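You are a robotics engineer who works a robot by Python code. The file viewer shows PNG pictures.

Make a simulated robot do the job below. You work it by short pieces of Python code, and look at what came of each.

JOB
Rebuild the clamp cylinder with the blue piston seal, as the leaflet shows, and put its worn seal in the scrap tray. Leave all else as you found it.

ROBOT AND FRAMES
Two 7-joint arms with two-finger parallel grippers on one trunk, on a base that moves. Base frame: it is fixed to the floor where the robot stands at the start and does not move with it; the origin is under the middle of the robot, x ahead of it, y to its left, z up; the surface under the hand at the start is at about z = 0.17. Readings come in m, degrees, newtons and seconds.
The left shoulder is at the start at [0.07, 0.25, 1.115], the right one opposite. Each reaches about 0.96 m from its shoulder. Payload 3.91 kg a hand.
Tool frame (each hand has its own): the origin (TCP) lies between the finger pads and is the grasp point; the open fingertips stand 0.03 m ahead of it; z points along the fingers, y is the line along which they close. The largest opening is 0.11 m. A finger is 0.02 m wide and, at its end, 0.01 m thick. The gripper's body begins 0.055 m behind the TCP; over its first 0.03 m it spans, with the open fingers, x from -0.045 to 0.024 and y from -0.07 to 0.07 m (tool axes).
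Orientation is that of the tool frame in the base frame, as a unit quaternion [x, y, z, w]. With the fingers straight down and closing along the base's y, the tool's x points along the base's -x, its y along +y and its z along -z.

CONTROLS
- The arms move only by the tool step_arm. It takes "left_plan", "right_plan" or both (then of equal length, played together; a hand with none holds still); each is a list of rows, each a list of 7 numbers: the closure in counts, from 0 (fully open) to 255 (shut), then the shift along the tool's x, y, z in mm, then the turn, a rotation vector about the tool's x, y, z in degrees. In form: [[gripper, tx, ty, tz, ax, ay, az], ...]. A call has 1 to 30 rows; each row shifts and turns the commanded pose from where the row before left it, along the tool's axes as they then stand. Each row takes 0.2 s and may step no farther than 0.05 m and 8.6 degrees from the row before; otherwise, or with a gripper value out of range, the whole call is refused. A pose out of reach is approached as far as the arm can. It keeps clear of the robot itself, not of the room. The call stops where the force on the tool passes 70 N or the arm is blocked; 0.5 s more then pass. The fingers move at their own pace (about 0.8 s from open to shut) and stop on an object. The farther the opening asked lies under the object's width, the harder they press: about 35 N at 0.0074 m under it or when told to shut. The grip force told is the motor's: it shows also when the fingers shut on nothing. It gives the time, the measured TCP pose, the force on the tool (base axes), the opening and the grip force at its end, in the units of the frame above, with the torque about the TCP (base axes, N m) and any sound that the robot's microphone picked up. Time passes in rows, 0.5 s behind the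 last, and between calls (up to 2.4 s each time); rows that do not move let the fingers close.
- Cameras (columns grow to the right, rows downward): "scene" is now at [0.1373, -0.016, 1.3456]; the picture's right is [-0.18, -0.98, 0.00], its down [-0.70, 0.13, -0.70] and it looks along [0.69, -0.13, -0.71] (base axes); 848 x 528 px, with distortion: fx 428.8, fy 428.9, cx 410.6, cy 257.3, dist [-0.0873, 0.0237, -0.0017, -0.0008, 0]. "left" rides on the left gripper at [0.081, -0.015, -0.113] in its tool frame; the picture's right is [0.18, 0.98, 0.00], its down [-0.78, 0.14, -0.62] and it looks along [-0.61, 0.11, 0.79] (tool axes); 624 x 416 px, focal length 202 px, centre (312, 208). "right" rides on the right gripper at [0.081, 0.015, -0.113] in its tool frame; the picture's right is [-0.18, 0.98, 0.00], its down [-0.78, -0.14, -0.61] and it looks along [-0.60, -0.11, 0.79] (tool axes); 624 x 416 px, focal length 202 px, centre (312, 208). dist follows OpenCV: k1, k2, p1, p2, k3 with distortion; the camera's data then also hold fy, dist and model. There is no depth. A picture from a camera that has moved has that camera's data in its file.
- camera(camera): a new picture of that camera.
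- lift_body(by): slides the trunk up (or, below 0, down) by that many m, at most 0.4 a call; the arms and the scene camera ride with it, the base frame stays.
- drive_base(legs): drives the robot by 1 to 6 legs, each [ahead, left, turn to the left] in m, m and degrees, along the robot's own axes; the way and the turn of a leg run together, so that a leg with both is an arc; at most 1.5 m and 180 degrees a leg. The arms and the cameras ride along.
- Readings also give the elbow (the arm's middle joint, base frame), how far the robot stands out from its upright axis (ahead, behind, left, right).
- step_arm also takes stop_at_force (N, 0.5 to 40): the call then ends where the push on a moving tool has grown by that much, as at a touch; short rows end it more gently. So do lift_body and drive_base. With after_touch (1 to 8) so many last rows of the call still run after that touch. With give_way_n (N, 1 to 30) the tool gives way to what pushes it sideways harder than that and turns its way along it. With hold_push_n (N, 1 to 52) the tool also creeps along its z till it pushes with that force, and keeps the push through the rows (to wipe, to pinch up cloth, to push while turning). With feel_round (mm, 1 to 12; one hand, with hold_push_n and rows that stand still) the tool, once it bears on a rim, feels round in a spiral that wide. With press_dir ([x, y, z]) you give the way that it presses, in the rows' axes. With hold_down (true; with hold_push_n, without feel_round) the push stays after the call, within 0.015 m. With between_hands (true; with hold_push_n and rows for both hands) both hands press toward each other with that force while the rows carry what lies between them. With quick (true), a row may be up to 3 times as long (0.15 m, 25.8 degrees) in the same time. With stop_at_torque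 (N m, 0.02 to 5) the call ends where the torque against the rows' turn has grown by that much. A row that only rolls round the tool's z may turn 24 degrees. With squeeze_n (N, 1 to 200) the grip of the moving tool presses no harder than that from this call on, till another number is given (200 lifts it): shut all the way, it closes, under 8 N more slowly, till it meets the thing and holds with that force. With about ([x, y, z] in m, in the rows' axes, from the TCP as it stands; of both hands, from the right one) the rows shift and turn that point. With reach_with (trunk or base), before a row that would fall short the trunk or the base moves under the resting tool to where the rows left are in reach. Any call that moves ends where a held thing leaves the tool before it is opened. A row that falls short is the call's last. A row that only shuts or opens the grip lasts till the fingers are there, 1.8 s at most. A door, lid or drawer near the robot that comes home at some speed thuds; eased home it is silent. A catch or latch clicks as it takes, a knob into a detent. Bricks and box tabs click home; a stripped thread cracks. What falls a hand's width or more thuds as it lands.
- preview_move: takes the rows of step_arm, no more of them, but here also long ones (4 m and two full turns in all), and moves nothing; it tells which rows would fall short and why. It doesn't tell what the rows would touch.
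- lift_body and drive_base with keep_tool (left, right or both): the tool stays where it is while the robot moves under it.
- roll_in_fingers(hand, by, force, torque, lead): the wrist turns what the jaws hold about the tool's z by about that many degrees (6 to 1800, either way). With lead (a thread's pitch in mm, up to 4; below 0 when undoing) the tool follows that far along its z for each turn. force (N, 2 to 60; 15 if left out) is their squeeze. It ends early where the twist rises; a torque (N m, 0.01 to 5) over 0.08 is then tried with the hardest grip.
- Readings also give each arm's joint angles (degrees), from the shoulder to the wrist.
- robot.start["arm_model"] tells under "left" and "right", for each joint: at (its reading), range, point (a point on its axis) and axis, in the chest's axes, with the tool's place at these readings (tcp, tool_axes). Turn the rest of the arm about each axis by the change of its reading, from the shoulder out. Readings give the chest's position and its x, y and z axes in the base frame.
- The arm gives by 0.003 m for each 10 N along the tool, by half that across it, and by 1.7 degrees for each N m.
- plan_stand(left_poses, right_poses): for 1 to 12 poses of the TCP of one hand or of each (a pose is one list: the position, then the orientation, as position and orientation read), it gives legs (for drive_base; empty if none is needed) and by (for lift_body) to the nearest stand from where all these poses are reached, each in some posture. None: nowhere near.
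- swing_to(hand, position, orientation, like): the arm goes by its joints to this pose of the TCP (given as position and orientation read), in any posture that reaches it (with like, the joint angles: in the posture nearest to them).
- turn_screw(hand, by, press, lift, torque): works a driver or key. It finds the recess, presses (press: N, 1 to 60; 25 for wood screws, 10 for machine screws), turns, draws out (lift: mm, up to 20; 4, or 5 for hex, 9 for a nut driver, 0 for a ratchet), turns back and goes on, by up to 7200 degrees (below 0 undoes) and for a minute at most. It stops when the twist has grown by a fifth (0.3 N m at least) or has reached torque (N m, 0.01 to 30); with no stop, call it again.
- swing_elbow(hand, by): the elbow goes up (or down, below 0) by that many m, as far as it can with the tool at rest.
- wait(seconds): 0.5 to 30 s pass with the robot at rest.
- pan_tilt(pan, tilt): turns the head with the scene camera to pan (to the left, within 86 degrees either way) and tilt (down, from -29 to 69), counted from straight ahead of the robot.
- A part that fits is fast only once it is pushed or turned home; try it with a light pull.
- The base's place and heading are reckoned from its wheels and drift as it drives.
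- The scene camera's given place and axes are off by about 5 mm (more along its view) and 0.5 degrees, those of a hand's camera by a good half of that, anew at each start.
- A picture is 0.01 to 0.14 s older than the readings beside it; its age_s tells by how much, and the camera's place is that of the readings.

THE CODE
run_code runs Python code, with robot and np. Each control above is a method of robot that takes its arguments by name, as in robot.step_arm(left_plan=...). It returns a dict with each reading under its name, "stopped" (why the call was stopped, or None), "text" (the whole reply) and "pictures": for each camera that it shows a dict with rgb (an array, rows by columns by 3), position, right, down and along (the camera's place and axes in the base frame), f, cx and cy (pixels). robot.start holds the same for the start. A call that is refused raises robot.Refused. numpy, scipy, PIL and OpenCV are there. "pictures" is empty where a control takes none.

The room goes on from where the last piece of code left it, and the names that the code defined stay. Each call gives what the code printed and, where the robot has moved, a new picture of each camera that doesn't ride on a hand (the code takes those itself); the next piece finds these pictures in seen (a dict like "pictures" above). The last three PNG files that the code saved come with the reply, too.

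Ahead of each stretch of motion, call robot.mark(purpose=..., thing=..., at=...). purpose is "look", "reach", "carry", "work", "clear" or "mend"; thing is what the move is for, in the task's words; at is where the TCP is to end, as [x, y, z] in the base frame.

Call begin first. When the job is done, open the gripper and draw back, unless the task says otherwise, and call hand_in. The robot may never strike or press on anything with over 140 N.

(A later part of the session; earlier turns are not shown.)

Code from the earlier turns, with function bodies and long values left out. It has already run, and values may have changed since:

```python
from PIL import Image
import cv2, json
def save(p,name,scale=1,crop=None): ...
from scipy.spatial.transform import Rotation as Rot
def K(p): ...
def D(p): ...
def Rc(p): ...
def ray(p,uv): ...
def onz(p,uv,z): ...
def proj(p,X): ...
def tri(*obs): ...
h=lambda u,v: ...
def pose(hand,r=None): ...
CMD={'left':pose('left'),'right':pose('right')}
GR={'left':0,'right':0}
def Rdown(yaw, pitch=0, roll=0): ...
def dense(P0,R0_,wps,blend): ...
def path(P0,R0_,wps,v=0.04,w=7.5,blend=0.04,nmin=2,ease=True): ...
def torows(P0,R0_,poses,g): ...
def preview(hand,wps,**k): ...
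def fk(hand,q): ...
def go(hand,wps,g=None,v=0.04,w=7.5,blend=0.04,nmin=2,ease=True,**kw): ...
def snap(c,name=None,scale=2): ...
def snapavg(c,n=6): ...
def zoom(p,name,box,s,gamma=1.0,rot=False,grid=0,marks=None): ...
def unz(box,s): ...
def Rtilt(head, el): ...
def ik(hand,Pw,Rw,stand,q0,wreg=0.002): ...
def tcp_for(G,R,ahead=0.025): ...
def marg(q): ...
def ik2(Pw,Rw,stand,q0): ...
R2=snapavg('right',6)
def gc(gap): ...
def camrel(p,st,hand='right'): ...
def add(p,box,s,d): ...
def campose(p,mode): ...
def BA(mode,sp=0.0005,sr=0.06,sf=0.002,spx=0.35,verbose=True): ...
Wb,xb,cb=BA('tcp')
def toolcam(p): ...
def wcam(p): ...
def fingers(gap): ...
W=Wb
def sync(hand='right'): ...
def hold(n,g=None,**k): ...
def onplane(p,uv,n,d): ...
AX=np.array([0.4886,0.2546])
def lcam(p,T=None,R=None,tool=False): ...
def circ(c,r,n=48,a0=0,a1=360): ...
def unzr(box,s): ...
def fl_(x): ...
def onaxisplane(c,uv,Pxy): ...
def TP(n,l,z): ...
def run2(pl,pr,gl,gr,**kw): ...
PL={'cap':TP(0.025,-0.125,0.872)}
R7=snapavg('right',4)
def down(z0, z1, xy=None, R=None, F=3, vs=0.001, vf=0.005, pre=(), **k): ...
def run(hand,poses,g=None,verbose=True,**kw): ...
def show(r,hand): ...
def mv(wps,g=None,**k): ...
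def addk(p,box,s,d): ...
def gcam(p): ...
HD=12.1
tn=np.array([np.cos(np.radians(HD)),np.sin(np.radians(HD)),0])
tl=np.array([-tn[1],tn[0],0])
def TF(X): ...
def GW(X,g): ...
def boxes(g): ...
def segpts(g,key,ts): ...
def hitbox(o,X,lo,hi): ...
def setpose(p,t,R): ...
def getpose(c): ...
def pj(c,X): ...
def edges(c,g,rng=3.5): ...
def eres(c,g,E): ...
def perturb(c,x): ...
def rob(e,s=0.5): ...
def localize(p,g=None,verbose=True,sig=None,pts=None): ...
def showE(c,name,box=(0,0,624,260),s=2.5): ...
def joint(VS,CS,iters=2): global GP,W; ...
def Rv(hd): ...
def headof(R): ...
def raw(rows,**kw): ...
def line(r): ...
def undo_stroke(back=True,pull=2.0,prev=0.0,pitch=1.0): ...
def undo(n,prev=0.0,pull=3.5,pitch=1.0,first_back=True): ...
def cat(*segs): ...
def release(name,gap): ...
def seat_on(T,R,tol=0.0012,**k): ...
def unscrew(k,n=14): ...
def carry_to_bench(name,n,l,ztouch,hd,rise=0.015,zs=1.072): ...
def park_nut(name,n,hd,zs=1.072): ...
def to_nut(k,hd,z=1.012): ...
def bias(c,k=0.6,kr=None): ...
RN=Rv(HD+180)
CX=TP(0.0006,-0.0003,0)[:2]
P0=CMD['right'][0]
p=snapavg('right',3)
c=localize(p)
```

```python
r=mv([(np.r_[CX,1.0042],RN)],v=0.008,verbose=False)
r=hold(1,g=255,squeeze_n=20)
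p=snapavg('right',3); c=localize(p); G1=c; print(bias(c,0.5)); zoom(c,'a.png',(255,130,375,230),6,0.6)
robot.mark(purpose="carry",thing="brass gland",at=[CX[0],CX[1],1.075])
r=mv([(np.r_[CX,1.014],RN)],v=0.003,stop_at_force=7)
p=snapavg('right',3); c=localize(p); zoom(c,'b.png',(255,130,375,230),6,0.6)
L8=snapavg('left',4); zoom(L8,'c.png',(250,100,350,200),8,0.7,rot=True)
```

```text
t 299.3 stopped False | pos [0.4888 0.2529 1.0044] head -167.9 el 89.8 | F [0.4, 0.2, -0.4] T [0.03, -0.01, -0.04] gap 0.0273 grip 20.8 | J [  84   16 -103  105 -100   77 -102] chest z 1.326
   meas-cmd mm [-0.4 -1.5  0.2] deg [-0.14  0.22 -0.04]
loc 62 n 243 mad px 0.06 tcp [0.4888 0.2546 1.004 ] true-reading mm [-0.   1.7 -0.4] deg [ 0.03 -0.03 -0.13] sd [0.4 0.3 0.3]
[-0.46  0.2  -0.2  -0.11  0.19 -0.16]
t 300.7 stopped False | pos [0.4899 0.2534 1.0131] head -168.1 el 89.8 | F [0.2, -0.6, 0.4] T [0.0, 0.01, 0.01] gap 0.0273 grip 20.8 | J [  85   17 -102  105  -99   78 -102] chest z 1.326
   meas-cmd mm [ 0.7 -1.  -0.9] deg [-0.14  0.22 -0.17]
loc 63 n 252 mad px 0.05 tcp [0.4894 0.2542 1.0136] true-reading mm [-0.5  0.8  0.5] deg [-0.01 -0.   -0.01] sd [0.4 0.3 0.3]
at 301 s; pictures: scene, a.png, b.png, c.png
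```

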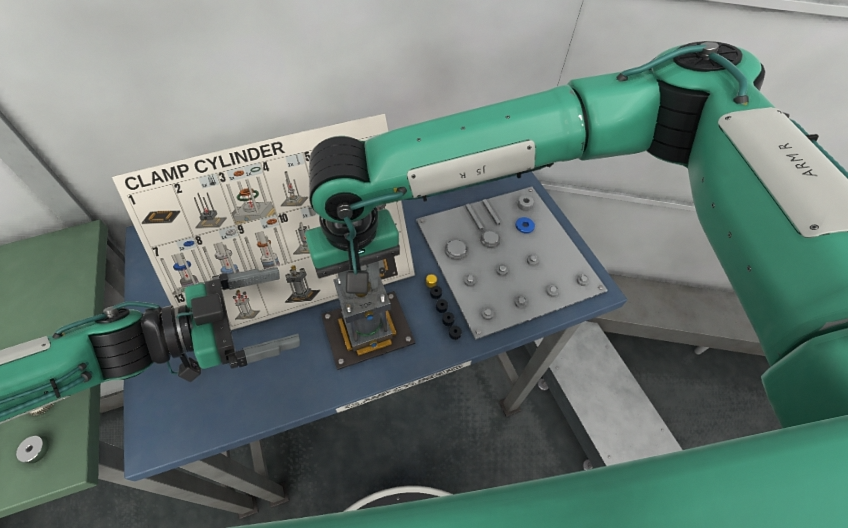

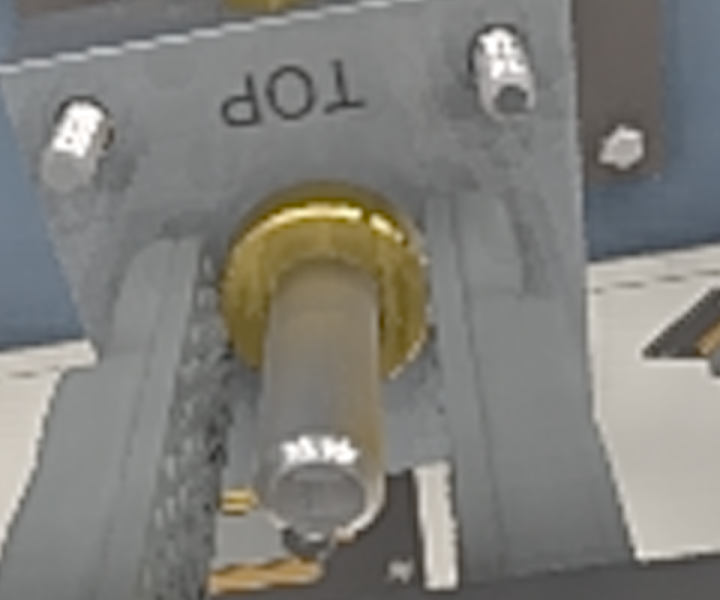

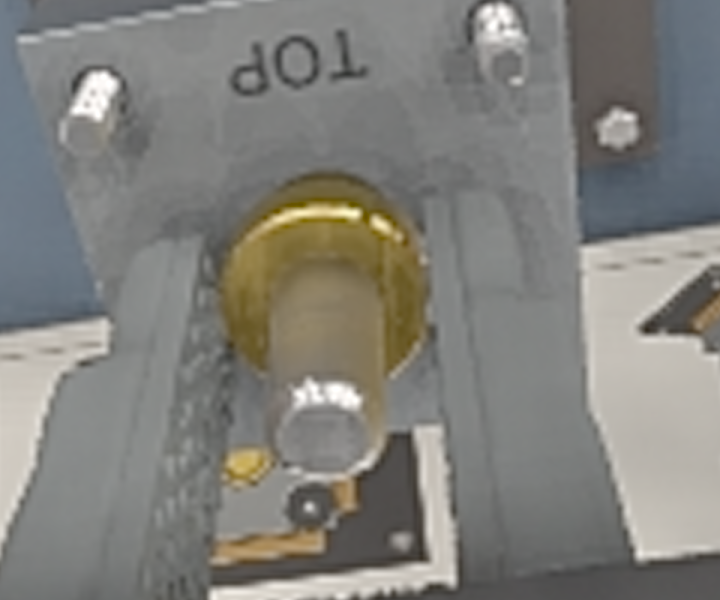

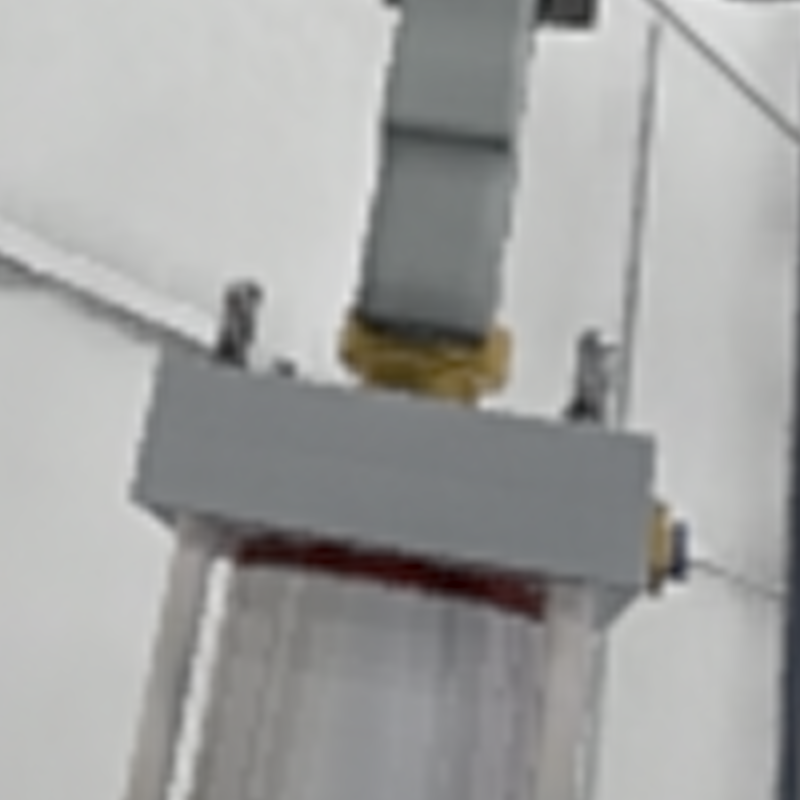

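```python
bias(c,0.5)
r=mv([(np.r_[CX,1.082],RN)],v=0.009)
p=snapavg('right',3); c=localize(p); G2=c; print(bias(c,0.4)); zoom(c,'b.png',(255,110,375,220),6,0.6)
L8=snapavg('left',4); zoom(L8,'c.png',(255,120,345,230),8,0.7,rot=True)
c7=localize(R7,verbose=False)
def ortho(c,name,n0,n1,l0,l1,z,s=8000,gamma=0.8,circs=()):
    nn=np.arange(n1,n0,-1/s); ll=np.arange(l1,l0,-1/s); N,Lm=np.meshgrid(nn,ll,indexing='ij')
    X=np.r_[AX,0]+N[...,None]*tn+Lm[...,None]*tl+np.array([0,0,z]); uv,_=pj(c,X)
    o=cv2.remap(c['f32'],uv[...,0].astype(np.float32),uv[...,1].astype(np.float32),cv2.INTER_CUBIC); o=(255*np.clip(o/255,0,1)**gamma).astype(np.uint8)
    for n,l,rr in circs: cv2.circle(o,(int((l1-l)*s*16),int((n1-n)*s*16)),int(rr*s*16),(255,0,255),1,cv2.LINE_AA,4)
    if name: Image.fromarray(o).save(name)
    return o
ortho(c7,'a.png',-0.07,0.13,-0.32,-0.185,0.8565,s=6000,gamma=1,circs=[(*TF(W[k])[:2],rr) for k,rr in (('q1',.006),('q2',.006),('p2',.006),('big1',.018),('big2',.015))]);
```

```text
t 303.0 stopped False | pos [0.4896 0.2536 1.0807] head -167.7 el 90.1 | F [-0.2, 0.3, 0.2] T [0.03, -0.02, 0.0] gap 0.0273 grip 20.9 | J [  90   18  -98  108  -93   82 -102] chest z 1.326
   meas-cmd mm [ 0.4 -0.8 -1.3] deg [ 0.13 -0.1   0.19]
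loc 65 n 290 mad px 0.07 tcp [0.4888 0.2549 1.0811] true-reading mm [-0.8  1.3  0.4] deg [-0.02  0.08 -0.07] sd [0.5 0.4 0.4]
[-0.49  0.43 -0.92  0.1  -0.02  0.12]
at 303 s; pictures: scene, b.png, c.png, a.png
```

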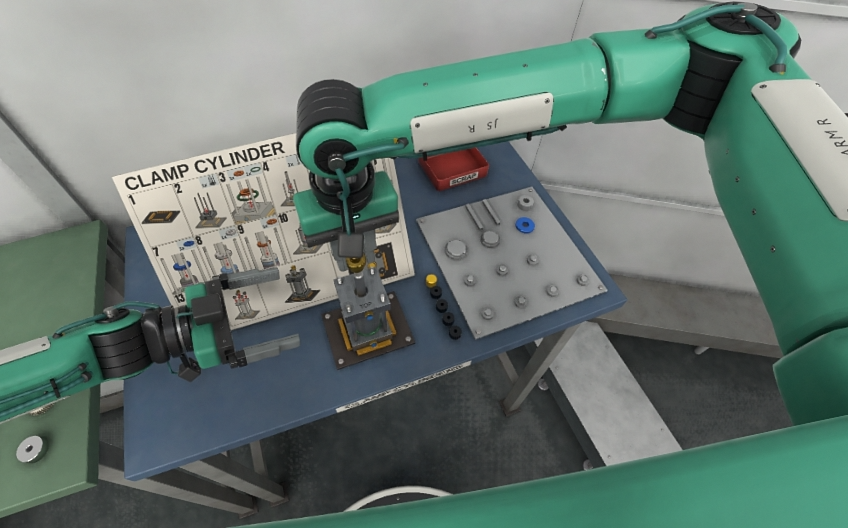

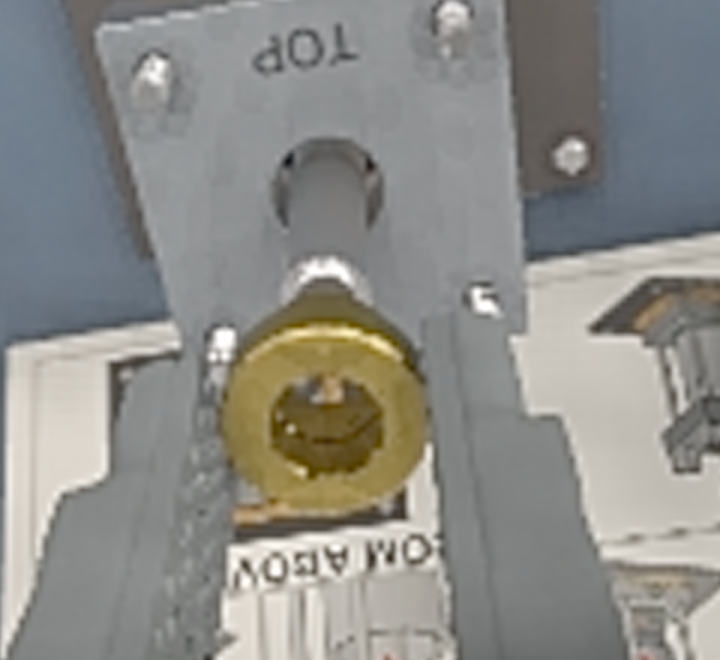

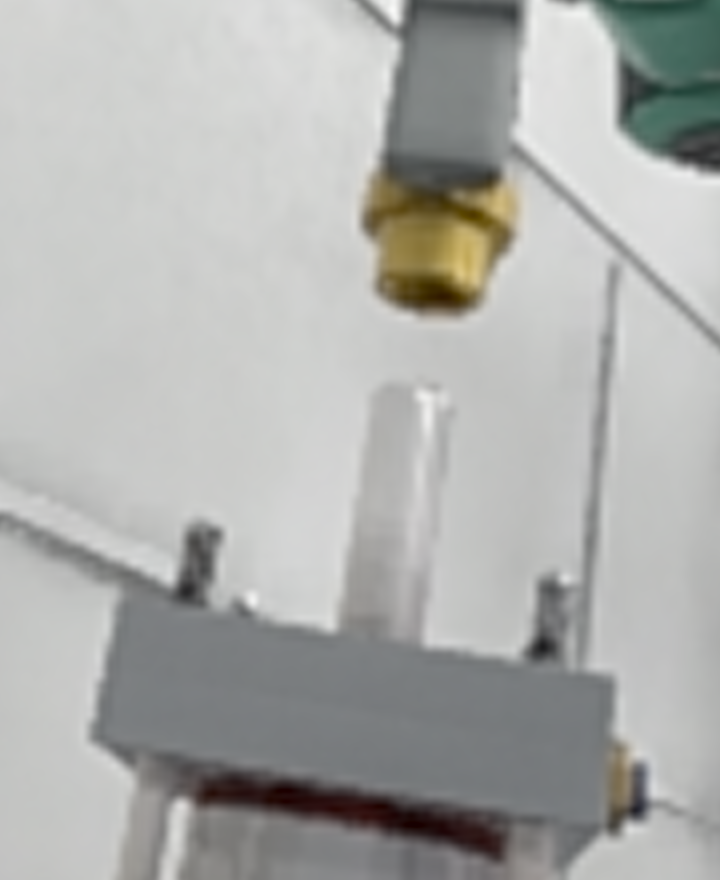

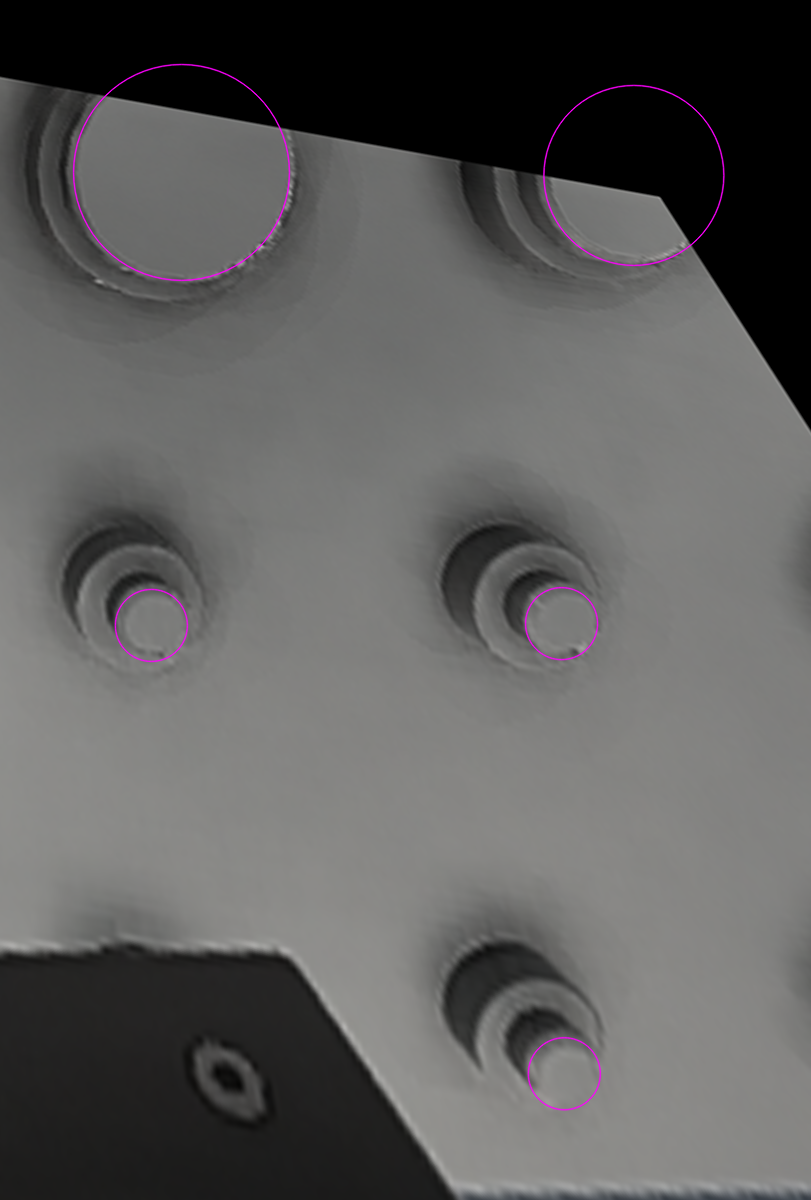

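```python
def carry_to(name,T,Rn,above=0.012,via=None,zs=None,k=0.4,**kw):
    P0,R0_=CMD['right']; robot.mark(purpose="carry",thing=name,at=list(map(float,T))); PL[name]=np.array(T)
    zs=P0[2] if zs is None else zs
    wps=(via or [])+[(np.r_[T[:2],zs]*0.8+0.2*np.r_[P0[:2],zs],Rn),(T+np.array([0,0,above+0.05]),Rn),(T+np.array([0,0,above]),Rn)]
    r=mv(wps,w=8.4,blend=0.05,**kw); p=snapavg('right',3); c=localize(p); print('bias',bias(c,k)); return c
T=np.r_[W['q1'][:2]-[0.0004,-0.0002],0.896]
c=carry_to('brass gland',T,RN,above=0.016)
r=mv([(T+[0,0,0.007],RN)],v=0.005,verbose=False); p=snapavg('right',2); c=localize(p); print(bias(c,0.8))
r=down(0.9015,0.891,T,RN,F=2.5)
zoom(snapavg('right',2),'a.png',(255,130,375,230),6,0.6)
```

```text
t 305.8 stopped False | pos [0.558  0.0543 0.9107] head -167.7 el 90.1 | F [0.1, 0.3, -0.6] T [0.04, 0.02, 0.06] gap 0.0273 grip 20.3 | J [  77   39 -106   99 -105   68 -127] chest z 1.3279
   meas-cmd mm [ 0.5 -0.4 -1.3] deg [ 0.13 -0.1   0.19]
loc 67 n 190 mad px 0.12 tcp [0.5584 0.0548 0.9107] true-reading mm [0.4 0.5 0. ] deg [ 0.11  0.05 -0.05] sd [0.3 0.2 0.1]
bias [ 0.84  0.09 -1.28  0.23 -0.05  0.14]
loc 68 n 184 mad px 0.10 tcp [0.5584 0.0544 0.903 ] true-reading mm [-0.8  1.   0.1] deg [ 0.11  0.07 -0.15] sd [0.3 0.2 0.1]
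[ 0.86 -0.34 -0.02  0.24 -0.04  0.15]
t 309.0 stopped True | pos [0.558  0.0532 0.8966] head -167.7 el 90.1 | F [0.5, -0.5, -0.7] T [0.04, 0.01, 0.02] gap 0.0273 grip 20.1 | J [  76   38 -107   98 -106   66 -128] chest z 1.3278
   >> stopped in row 8 (right hand): the force on the tool changed by as much as was asked; the commanded pose now lies on the row's line, as far along as the tool got
   meas-cmd mm [ 0.5 -1.5  0. ] deg [ 0.13 -0.1   0.19]
at 309 s; pictures: scene, a.png
```

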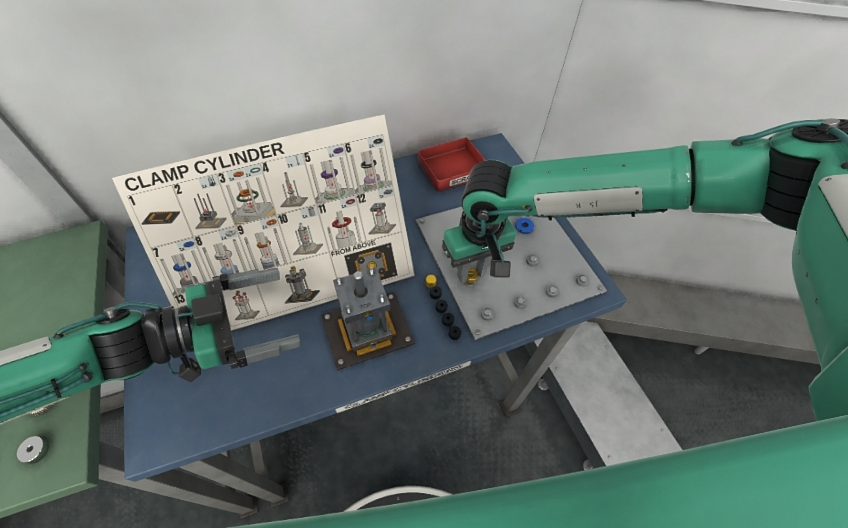

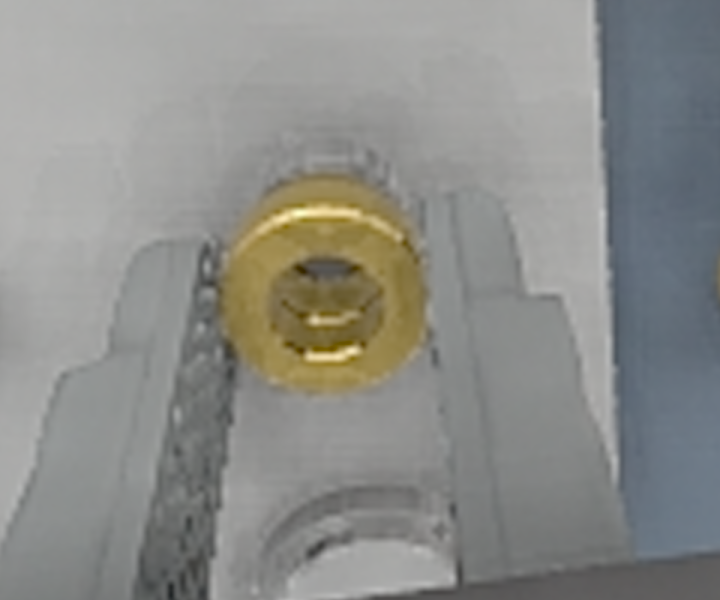

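```python
c=release('brass gland',0.04)
def to_cyl(name,R,zgrip,zstop,gap,xy=None,zs=1.07,k=0.5,n=3):
    xy=CX if xy is None else np.array(xy); robot.mark(purpose="reach",thing=name,at=[xy[0],xy[1],zgrip])
    P0,R0_=CMD['right']
    ps=path(P0,R0_,[(np.r_[P0[:2],max(P0[2]+0.05,zs-0.07)],R0_),(np.r_[0.55*xy+0.45*P0[:2],zs+0.005],None if R0_ is R else R0_*Rot.from_rotvec(0.6*(R0_.inv()*R).as_rotvec())),(np.r_[xy,zs],R),(np.r_[xy,zstop],R)],w=8.4,blend=[0.05,0.05,0.015])
    g0=GR['right']; gs=[g0 if P_[2]<P0[2]+0.04 and i<5 else gc(gap) for i,(P_,_) in enumerate(ps)]
    r=run('right',ps,gs); p=snapavg('right',n); c=localize(p); print('bias',bias(c,k)); return c
c=to_cyl('end cap',RN,0.9855,1.012,0.086); E0=c
o=ortho(c,'a.png',-0.045,0.045,-0.05,0.05,0.972,s=10000,circs=[(*TF(W[k])[:2],0.0036) for k in('nFL','nFR','nBL','nBR')]+[(*TF(np.r_[CX,0])[:2],0.0105)])
```

```text
loc 70 n 173 mad px 0.11 tcp [0.5584 0.054  0.8971] true-reading mm [0.4 0.5 0.5] deg [ 0.09  0.01 -0.07] sd [0.3 0.2 0.1]
t 313.7 stopped False | pos [0.4899 0.2539 1.0116] head -167.6 el 90.1 | F [1.1, -0.4, 0.3] T [0.0, -0.01, -0.02] gap 0.0855 grip 0.1 | J [  84   17 -101  105 -100   79 -102] chest z 1.3225
   meas-cmd mm [ 0.7 -0.5 -0.4] deg [-0.1  -0.13  0.3 ]
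loc 71 n 227 mad px 0.06 tcp [0.4891 0.2556 1.0105] true-reading mm [-0.8  1.7 -1.1] deg [ 0.08  0.02 -0.16] sd [0.4 0.3 0.4]
bias [-0.18  1.18 -1.51 -0.03 -0.1   0.14]
at 314 s; pictures: scene, a.png
```

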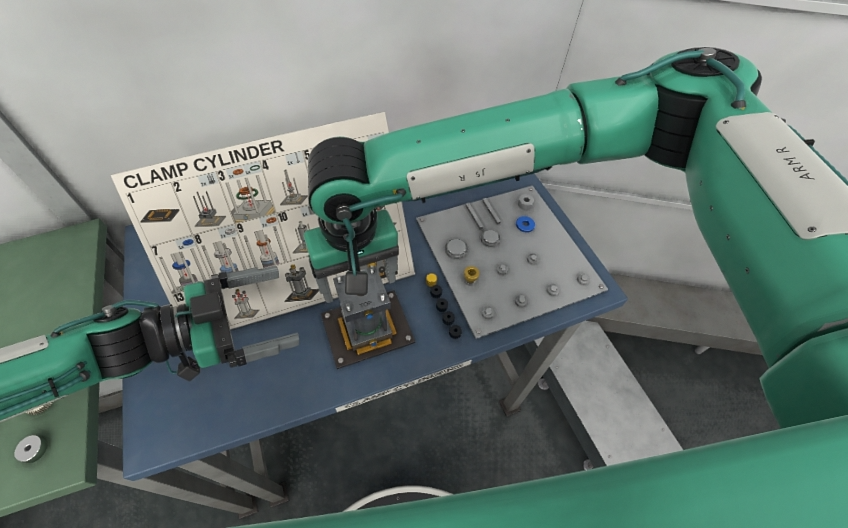

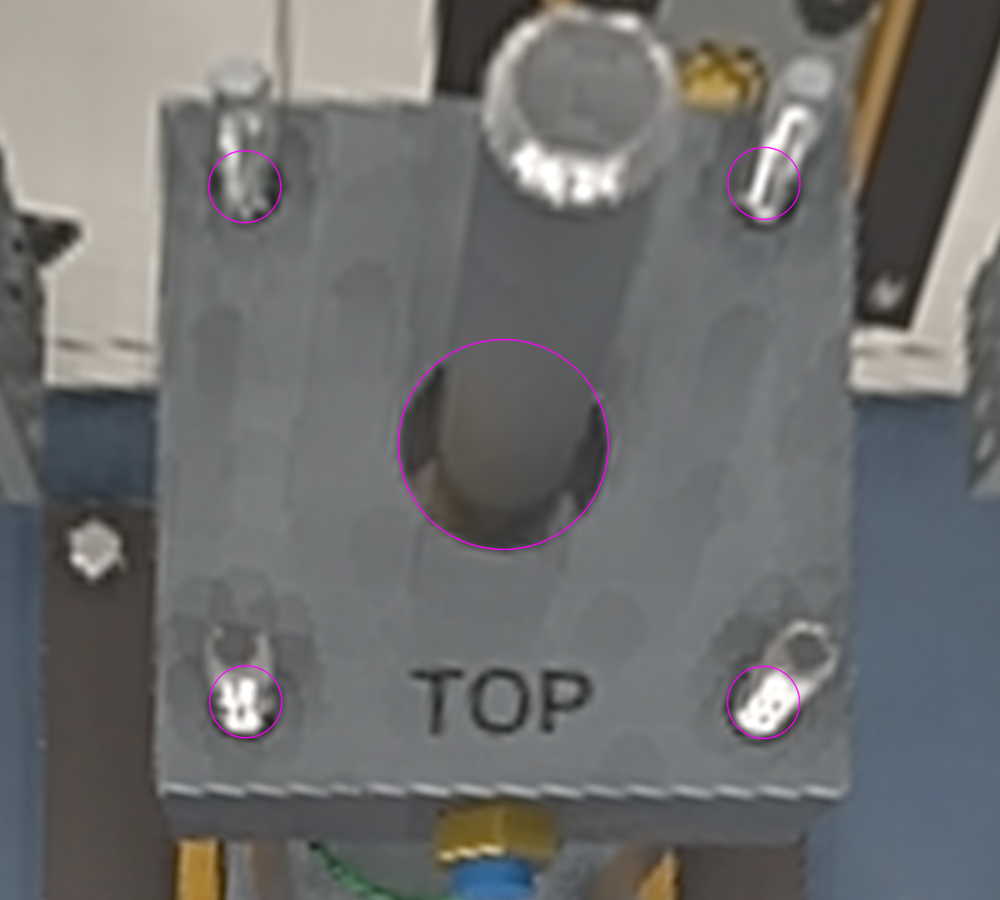

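```python
RE=Rv(191.8); CE=TP(0.0003,-0.0005,0)[:2]
r=mv([(np.r_[CE,0.986],RE)],v=0.008,verbose=False)
r=hold(1,g=255,squeeze_n=35)
p=snapavg('right',3); c=localize(p); E1=c; print(bias(c,0.5)); zoom(c,'a.png',(230,110,400,230),6,0.6)
robot.mark(purpose="carry",thing="end cap",at=[CX[0],CX[1],1.08])
r=mv([(np.r_[CE,1.0],RE)],v=0.003,stop_at_force=14)
p=snapavg('right',3); c=localize(p); E2=c
L8=snapavg('left',4); zoom(L8,'c.png',(250,75,350,175),9,0.7,rot=True)
```

```text
t 316.2 stopped False | pos [0.4894 0.2539 0.9859] head -168.3 el 90.0 | F [-0.7, -1.3, 0.3] T [0.03, -0.03, 0.01] gap 0.0696 grip 35.0 | J [  82   16 -103  104 -102   78 -102] chest z 1.3225
   meas-cmd mm [ 0.4 -0.3 -0.1] deg [-0.34 -0.04 -0.09]
loc 72 n 208 mad px 0.05 tcp [0.4889 0.2542 0.9863] true-reading mm [-0.5  0.3  0.4] deg [ 0.02  0.04 -0.  ] sd [0.4 0.3 0.3]
[-0.1   0.    0.26 -0.32  0.01 -0.1 ]
t 317.8 stopped False | pos [0.4898 0.253  1.    ] head -168.2 el 89.9 | F [-0.3, 3.0, -1.5] T [0.11, 0.02, 0.0] gap 0.0696 grip 35.7 | J [  83   17 -102  105 -101   78 -102] chest z 1.3225
   meas-cmd mm [ 0.8 -1.2  0. ] deg [-0.24  0.09  0.02]
loc 73 n 216 mad px 0.06 tcp [0.4894 0.2539 0.9989] true-reading mm [-0.4  0.9 -1.1] deg [ 0.04  0.01 -0.06] sd [0.4 0.3 0.4]
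at 318 s; pictures: scene, a.png, c.png
```

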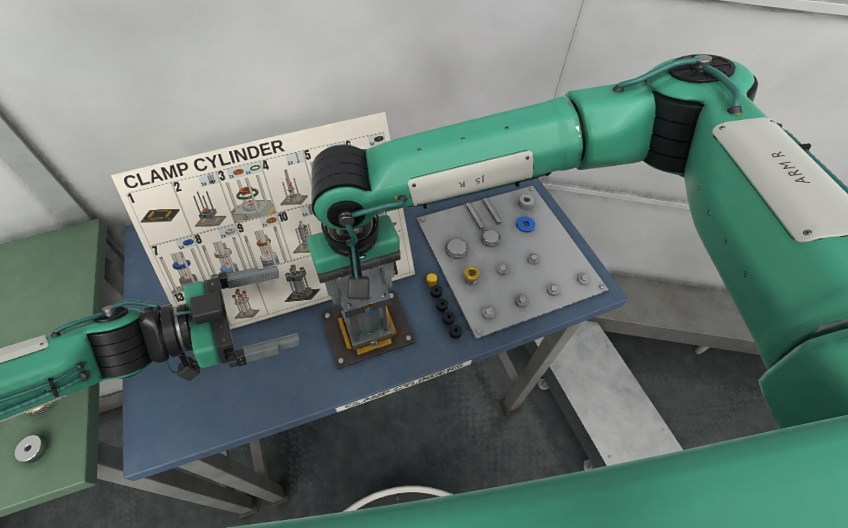

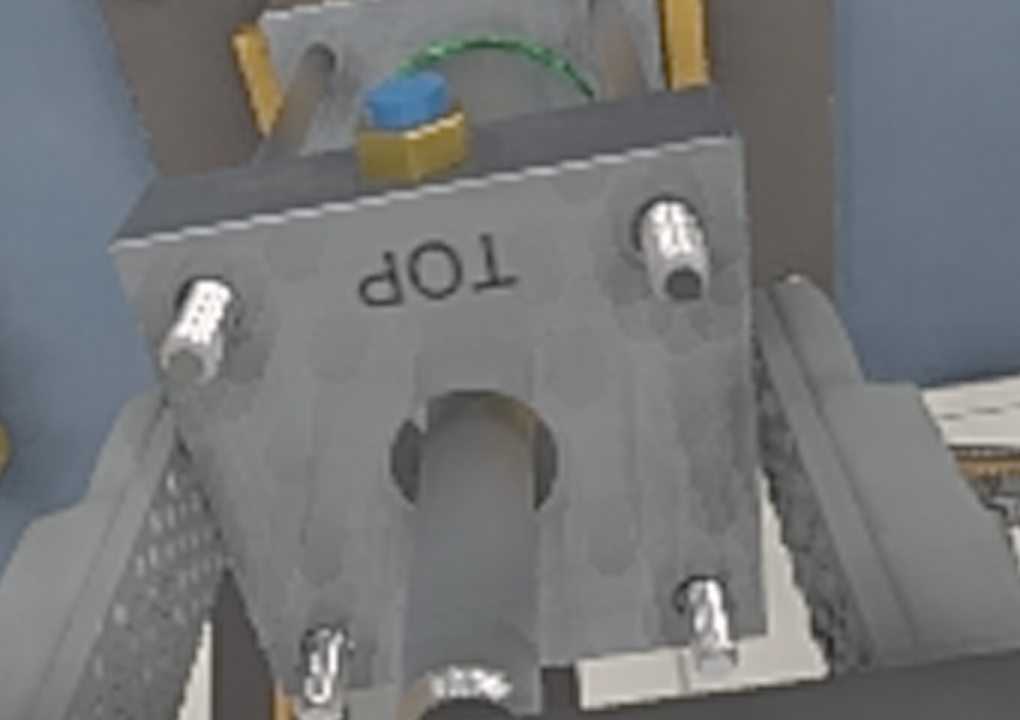

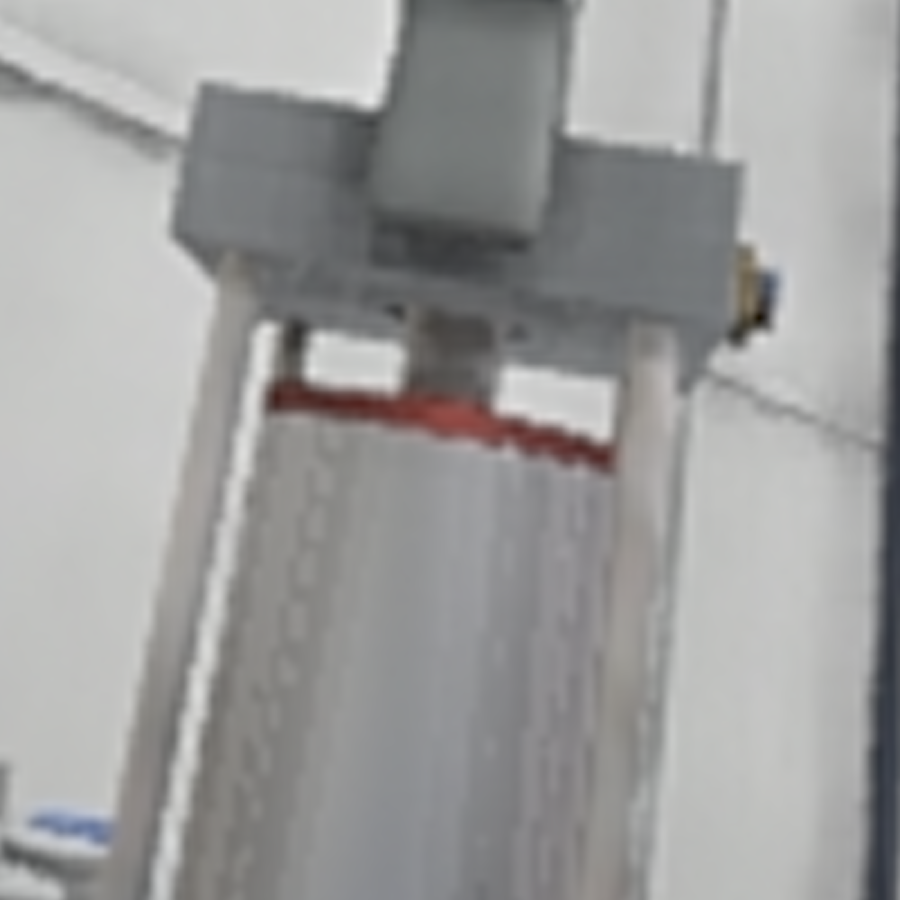

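```python
c2=localize(R2,verbose=False); s3=cb[5]; u2=unz((245,60,395,235),8); u3=unz((410,130,615,345),6.5)
for a,b in [((840,922),(459,622)),((884,1064),(372,480)),((730,957),(572,590)),((777,1101),(483,449))]:
    X,e=tri((c2,u2(*a)),(s3,u3(*b))); print(np.round(1000*TF(X),1),e)
print('tray',[np.round(1000*TF(onz(s3,u3(*v),0.875))) for v in [(57,130),(365,42),(510,215),(187,318)]], tri((c2,u2(1030,1165)),(s3,u3(180,385))),tri((c2,u2(1050,1208)),(s3,u3(187,318))))
bias(c,0.3); CMD['right']=(CMD['right'][0]+[0,-0.0005,0],CMD['right'][1])
r=mv([(np.r_[CE,1.022],RE)],v=0.005,stop_at_force=12)
if not r['stopped']:
    r=mv([(np.r_[CE,1.075],RE)],v=0.014)
p=snapavg('right',3); c=localize(p); E3=c; zoom(c,'a.png',(230,70,400,230),6,0.6)
L9=snapavg('left',4); zoom(L9,'c.png',(250,75,350,225),7,0.7,rot=True)
```

```text
[ 133.5 -284.6  854.4] [np.float64(0.0), np.float64(0.0)]
[ 199.7 -285.6  851.1] [np.float64(0.7), np.float64(0.7)]
[ 132.3 -324.1  855.1] [np.float64(0.4), np.float64(0.4)]
[ 201.9 -327.6  849.1] [np.float64(0.4), np.float64(0.4)]
tray [array([ 371., -240.,  875.]), array([ 379., -363.,  875.]), array([ 278., -371.,  875.]), array([ 269., -246.,  875.])] (array([0.8024, 0.0712, 0.8463]), [np.float64(1.5), np.float64(1.5)]) (array([0.7986, 0.0711, 0.8798]), [np.float64(0.3), np.float64(0.3)])
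t 319.7 stopped False | pos [0.4896 0.2522 1.023 ] head -168.2 el 89.9 | F [0.0, -0.2, -1.6] T [0.03, 0.02, 0.01] gap 0.0696 grip 35.2 | J [  85   17 -100  106  -98   80 -102] chest z 1.3225
   meas-cmd mm [ 0.6 -2.   1. ] deg [0.1  0.13 0.02]
t 321.2 stopped False | pos [0.489  0.2542 1.0747] head -168.1 el 89.9 | F [0.8, -0.2, -2.7] T [0.02, -0.01, 0.03] gap 0.0696 grip 34.9 | J [  89   18  -97  108  -94   83 -102] chest z 1.3225
   meas-cmd mm [ 0.   0.  -0.3] deg [0.1  0.13 0.13]
loc 75 n 266 mad px 0.06 tcp [0.4892 0.2552 1.0755] true-reading mm [0.2 1.  0.8] deg [-0.02 -0.06 -0.19] sd [0.5 0.4 0.4]
at 321 s; pictures: scene, a.png, c.png
```

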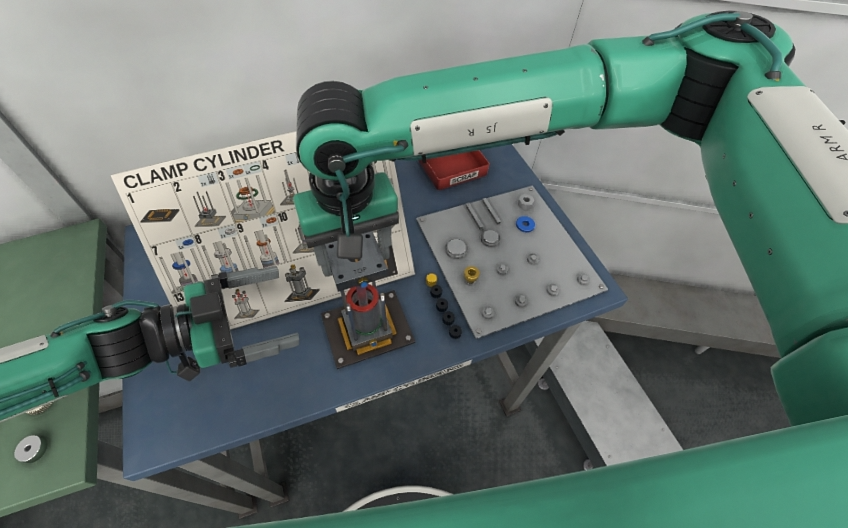

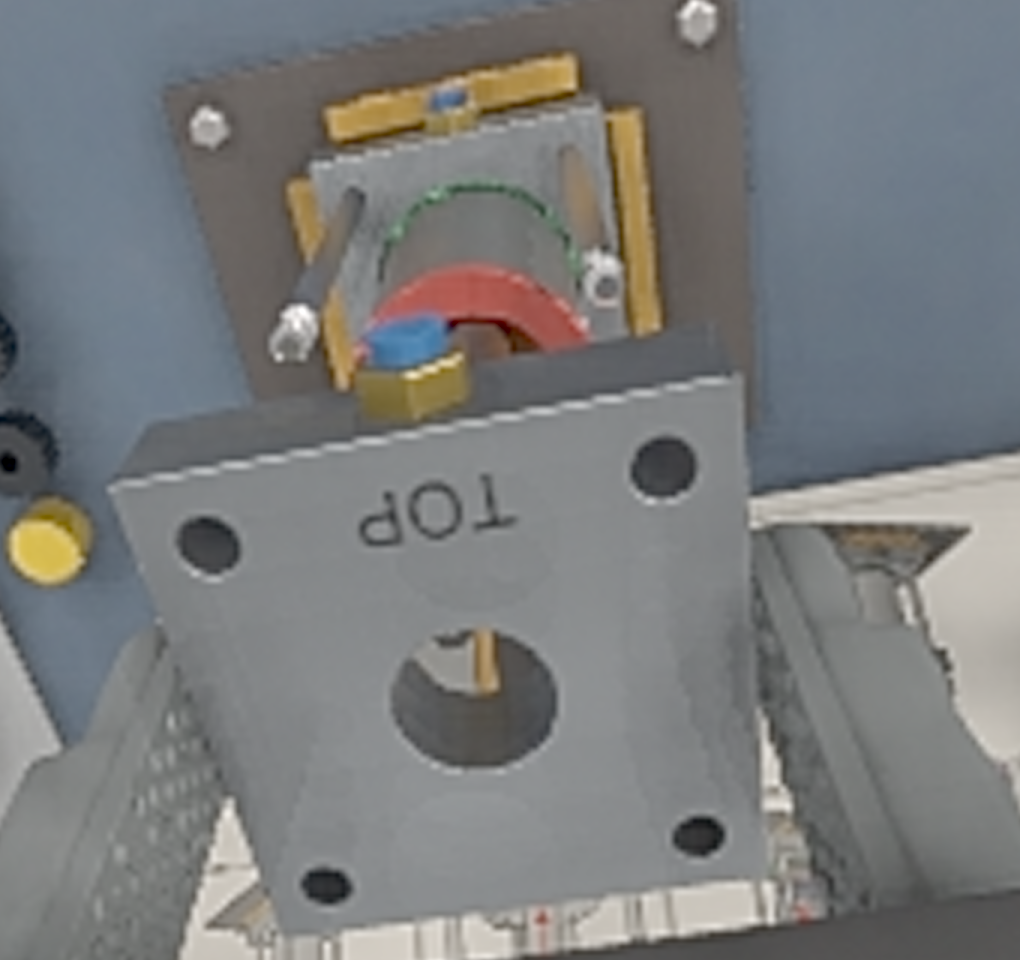

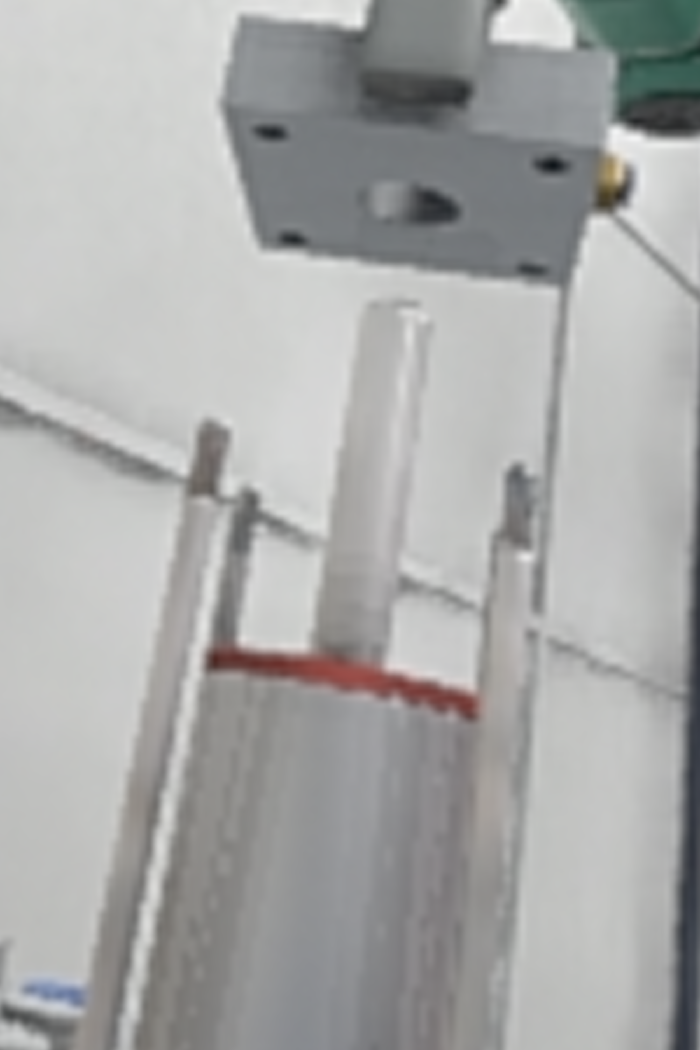

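```python
bias(c,0.4)
T=TP(0.173,-0.305,0.885)
c=carry_to('end cap',T,RE,above=0.012,zs=1.03,via=[(TP(0.02,-0.10,1.08),RE)])
zoom(c,'a.png',(200,60,440,230),5,0.7)
r=down(0.8895,0.879,T,RE,F=4)
```

```text
t 324.5 stopped False | pos [ 0.7242 -0.0087  0.8988] head -168.2 el 90.1 | F [-0.8, -0.4, -2.9] T [-0.01, 0.0, 0.01] gap 0.0696 grip 35.3 | J [  75   29  -99   62  -95   69 -157] chest z 1.3231
   meas-cmd mm [ 2.5 -1.3  1.8] deg [ 0.13 -0.1   0.02]
loc 77 n 91 mad px 0.04 tcp [ 0.7241 -0.0082  0.8982] true-reading mm [-0.1  0.5 -0.6] deg [ 0.02 -0.02  0.04] sd [0.4 0.5 0.1]
bias [ 2.45 -0.81  1.18  0.14 -0.12  0.06]
t 326.4 stopped True | pos [ 0.7219 -0.0102  0.8875] head -168.2 el 90.1 | F [0.2, -0.1, -2.4] T [-0.04, 0.01, 0.02] gap 0.0696 grip 35.0 | J [  74   29  -99   61  -95   68 -158] chest z 1.3231
   >> stopped in row 7 (right hand): the force on the tool changed by as much as was asked; the commanded pose now lies on the row's line, as far along as the tool got
   meas-cmd mm [ 0.2 -2.8  0. ] deg [ 0.13 -0.1   0.02]
at 326 s; pictures: scene, a.png
```

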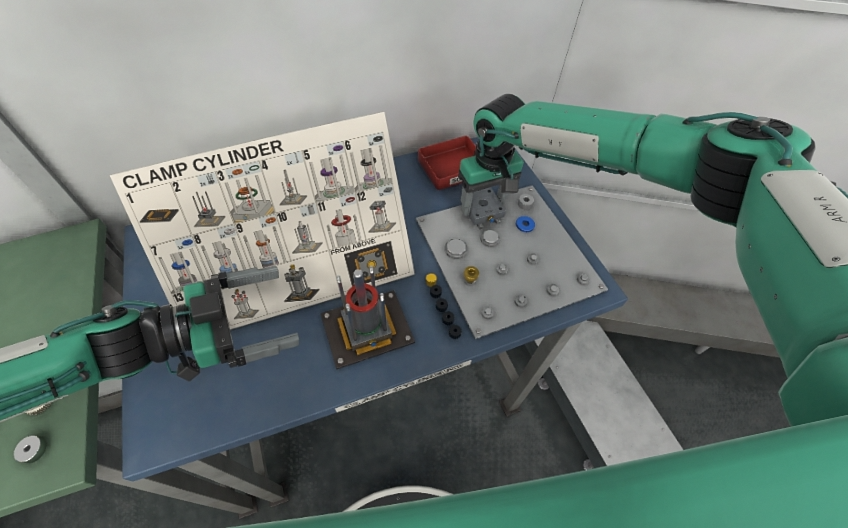

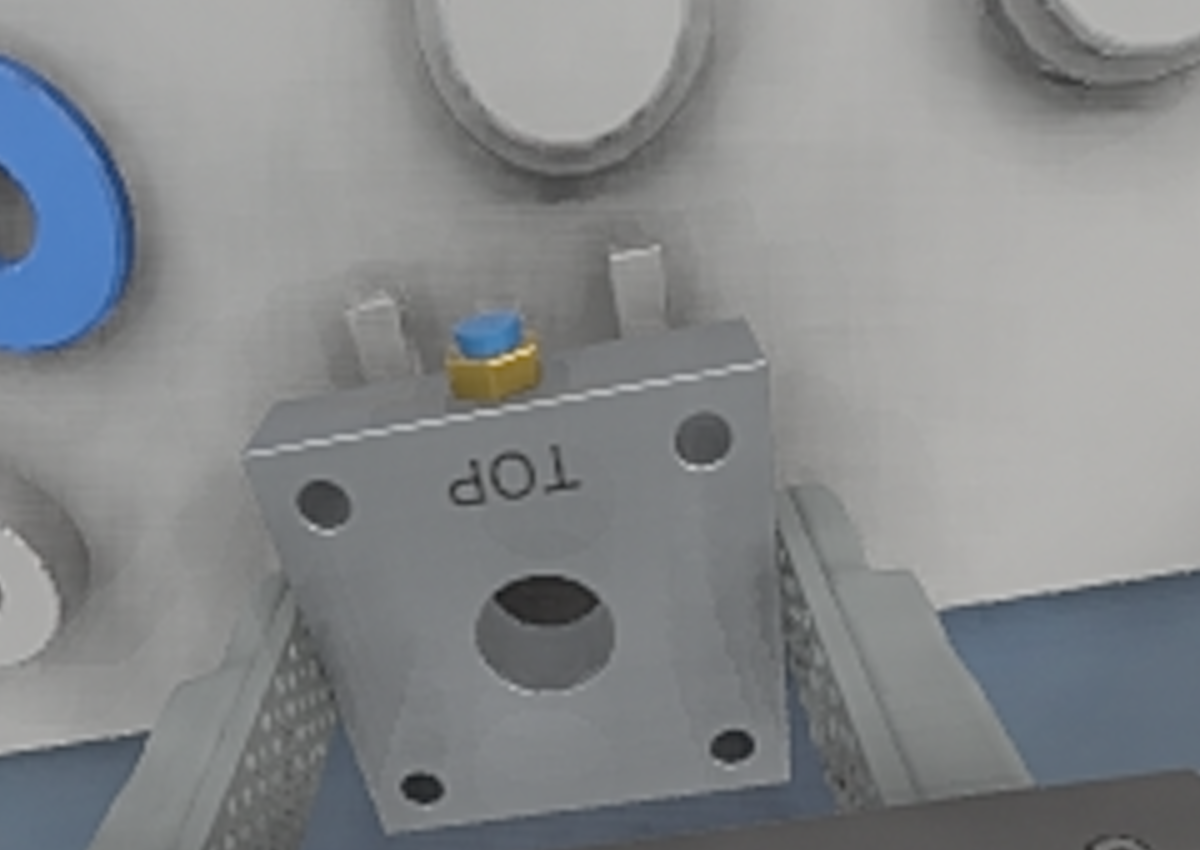

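```python
r=mv([(CMD['right'][0]+[0,0,-0.0006],RE)],nmin=1,ease=False,verbose=False)
c=release('end cap',0.084); E4=c
RS=Rv(HD+90)
robot.mark(purpose="reach",thing="red ring",at=[CX[0],CX[1],0.9795])
P0=CMD['right'][0]
ps=path(*CMD['right'],[(P0+[0,0,0.07],RE),(TP(0.04,-0.16,1.075),Rv(150)),(np.r_[CX,1.075],Rv(106)),(np.r_[CX,1.005],RS)],w=8.4,blend=[0.03,0.05,0.015])
r=run('right',ps,[GR['right'] if i<4 else gc(0.06) for i in range(len(ps))])
p=snapavg('right',3); c=localize(p); print(bias(c,0.5)); K0=c
ortho(c,'a.png',-0.04,0.04,-0.04,0.04,0.953,s=10000,circs=[(*TF(np.r_[CX,0])[:2],0.024),(*TF(np.r_[CX,0])[:2],0.016)])
L8=snapavg('left',4); zoom(L8,'c.png',(255,85,345,175),10,0.7,rot=True)
```

```text
loc 78 n 85 mad px 0.04 tcp [ 0.7233 -0.0079  0.8875] true-reading mm [-0.1  0.3  0.7] deg [-0.01  0.04  0.01] sd [0.3 0.5 0.1]
t 331.0 stopped False | pos [0.4894 0.2546 1.0049] head 102.3 el 90.2 | F [0.5, -0.1, -0.4] T [0.02, 0.01, -0.03] gap 0.0597 grip 0.0 | J [  81   17  -98  105 -101   82  -13] chest z 1.3169
   meas-cmd mm [ 0.2  0.2 -0.1] deg [-0.25  0.05  0.24]
loc 79 n 69 mad px 0.08 tcp [0.4897 0.2545 1.0051] true-reading mm [ 0.3 -0.1  0.2] deg [-0.01 -0.01 -0.  ] sd [0.5 0.5 0.7]
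[ 0.43  0.08  0.08 -0.26  0.04  0.24]
at 331 s; pictures: scene, a.png, c.png
```

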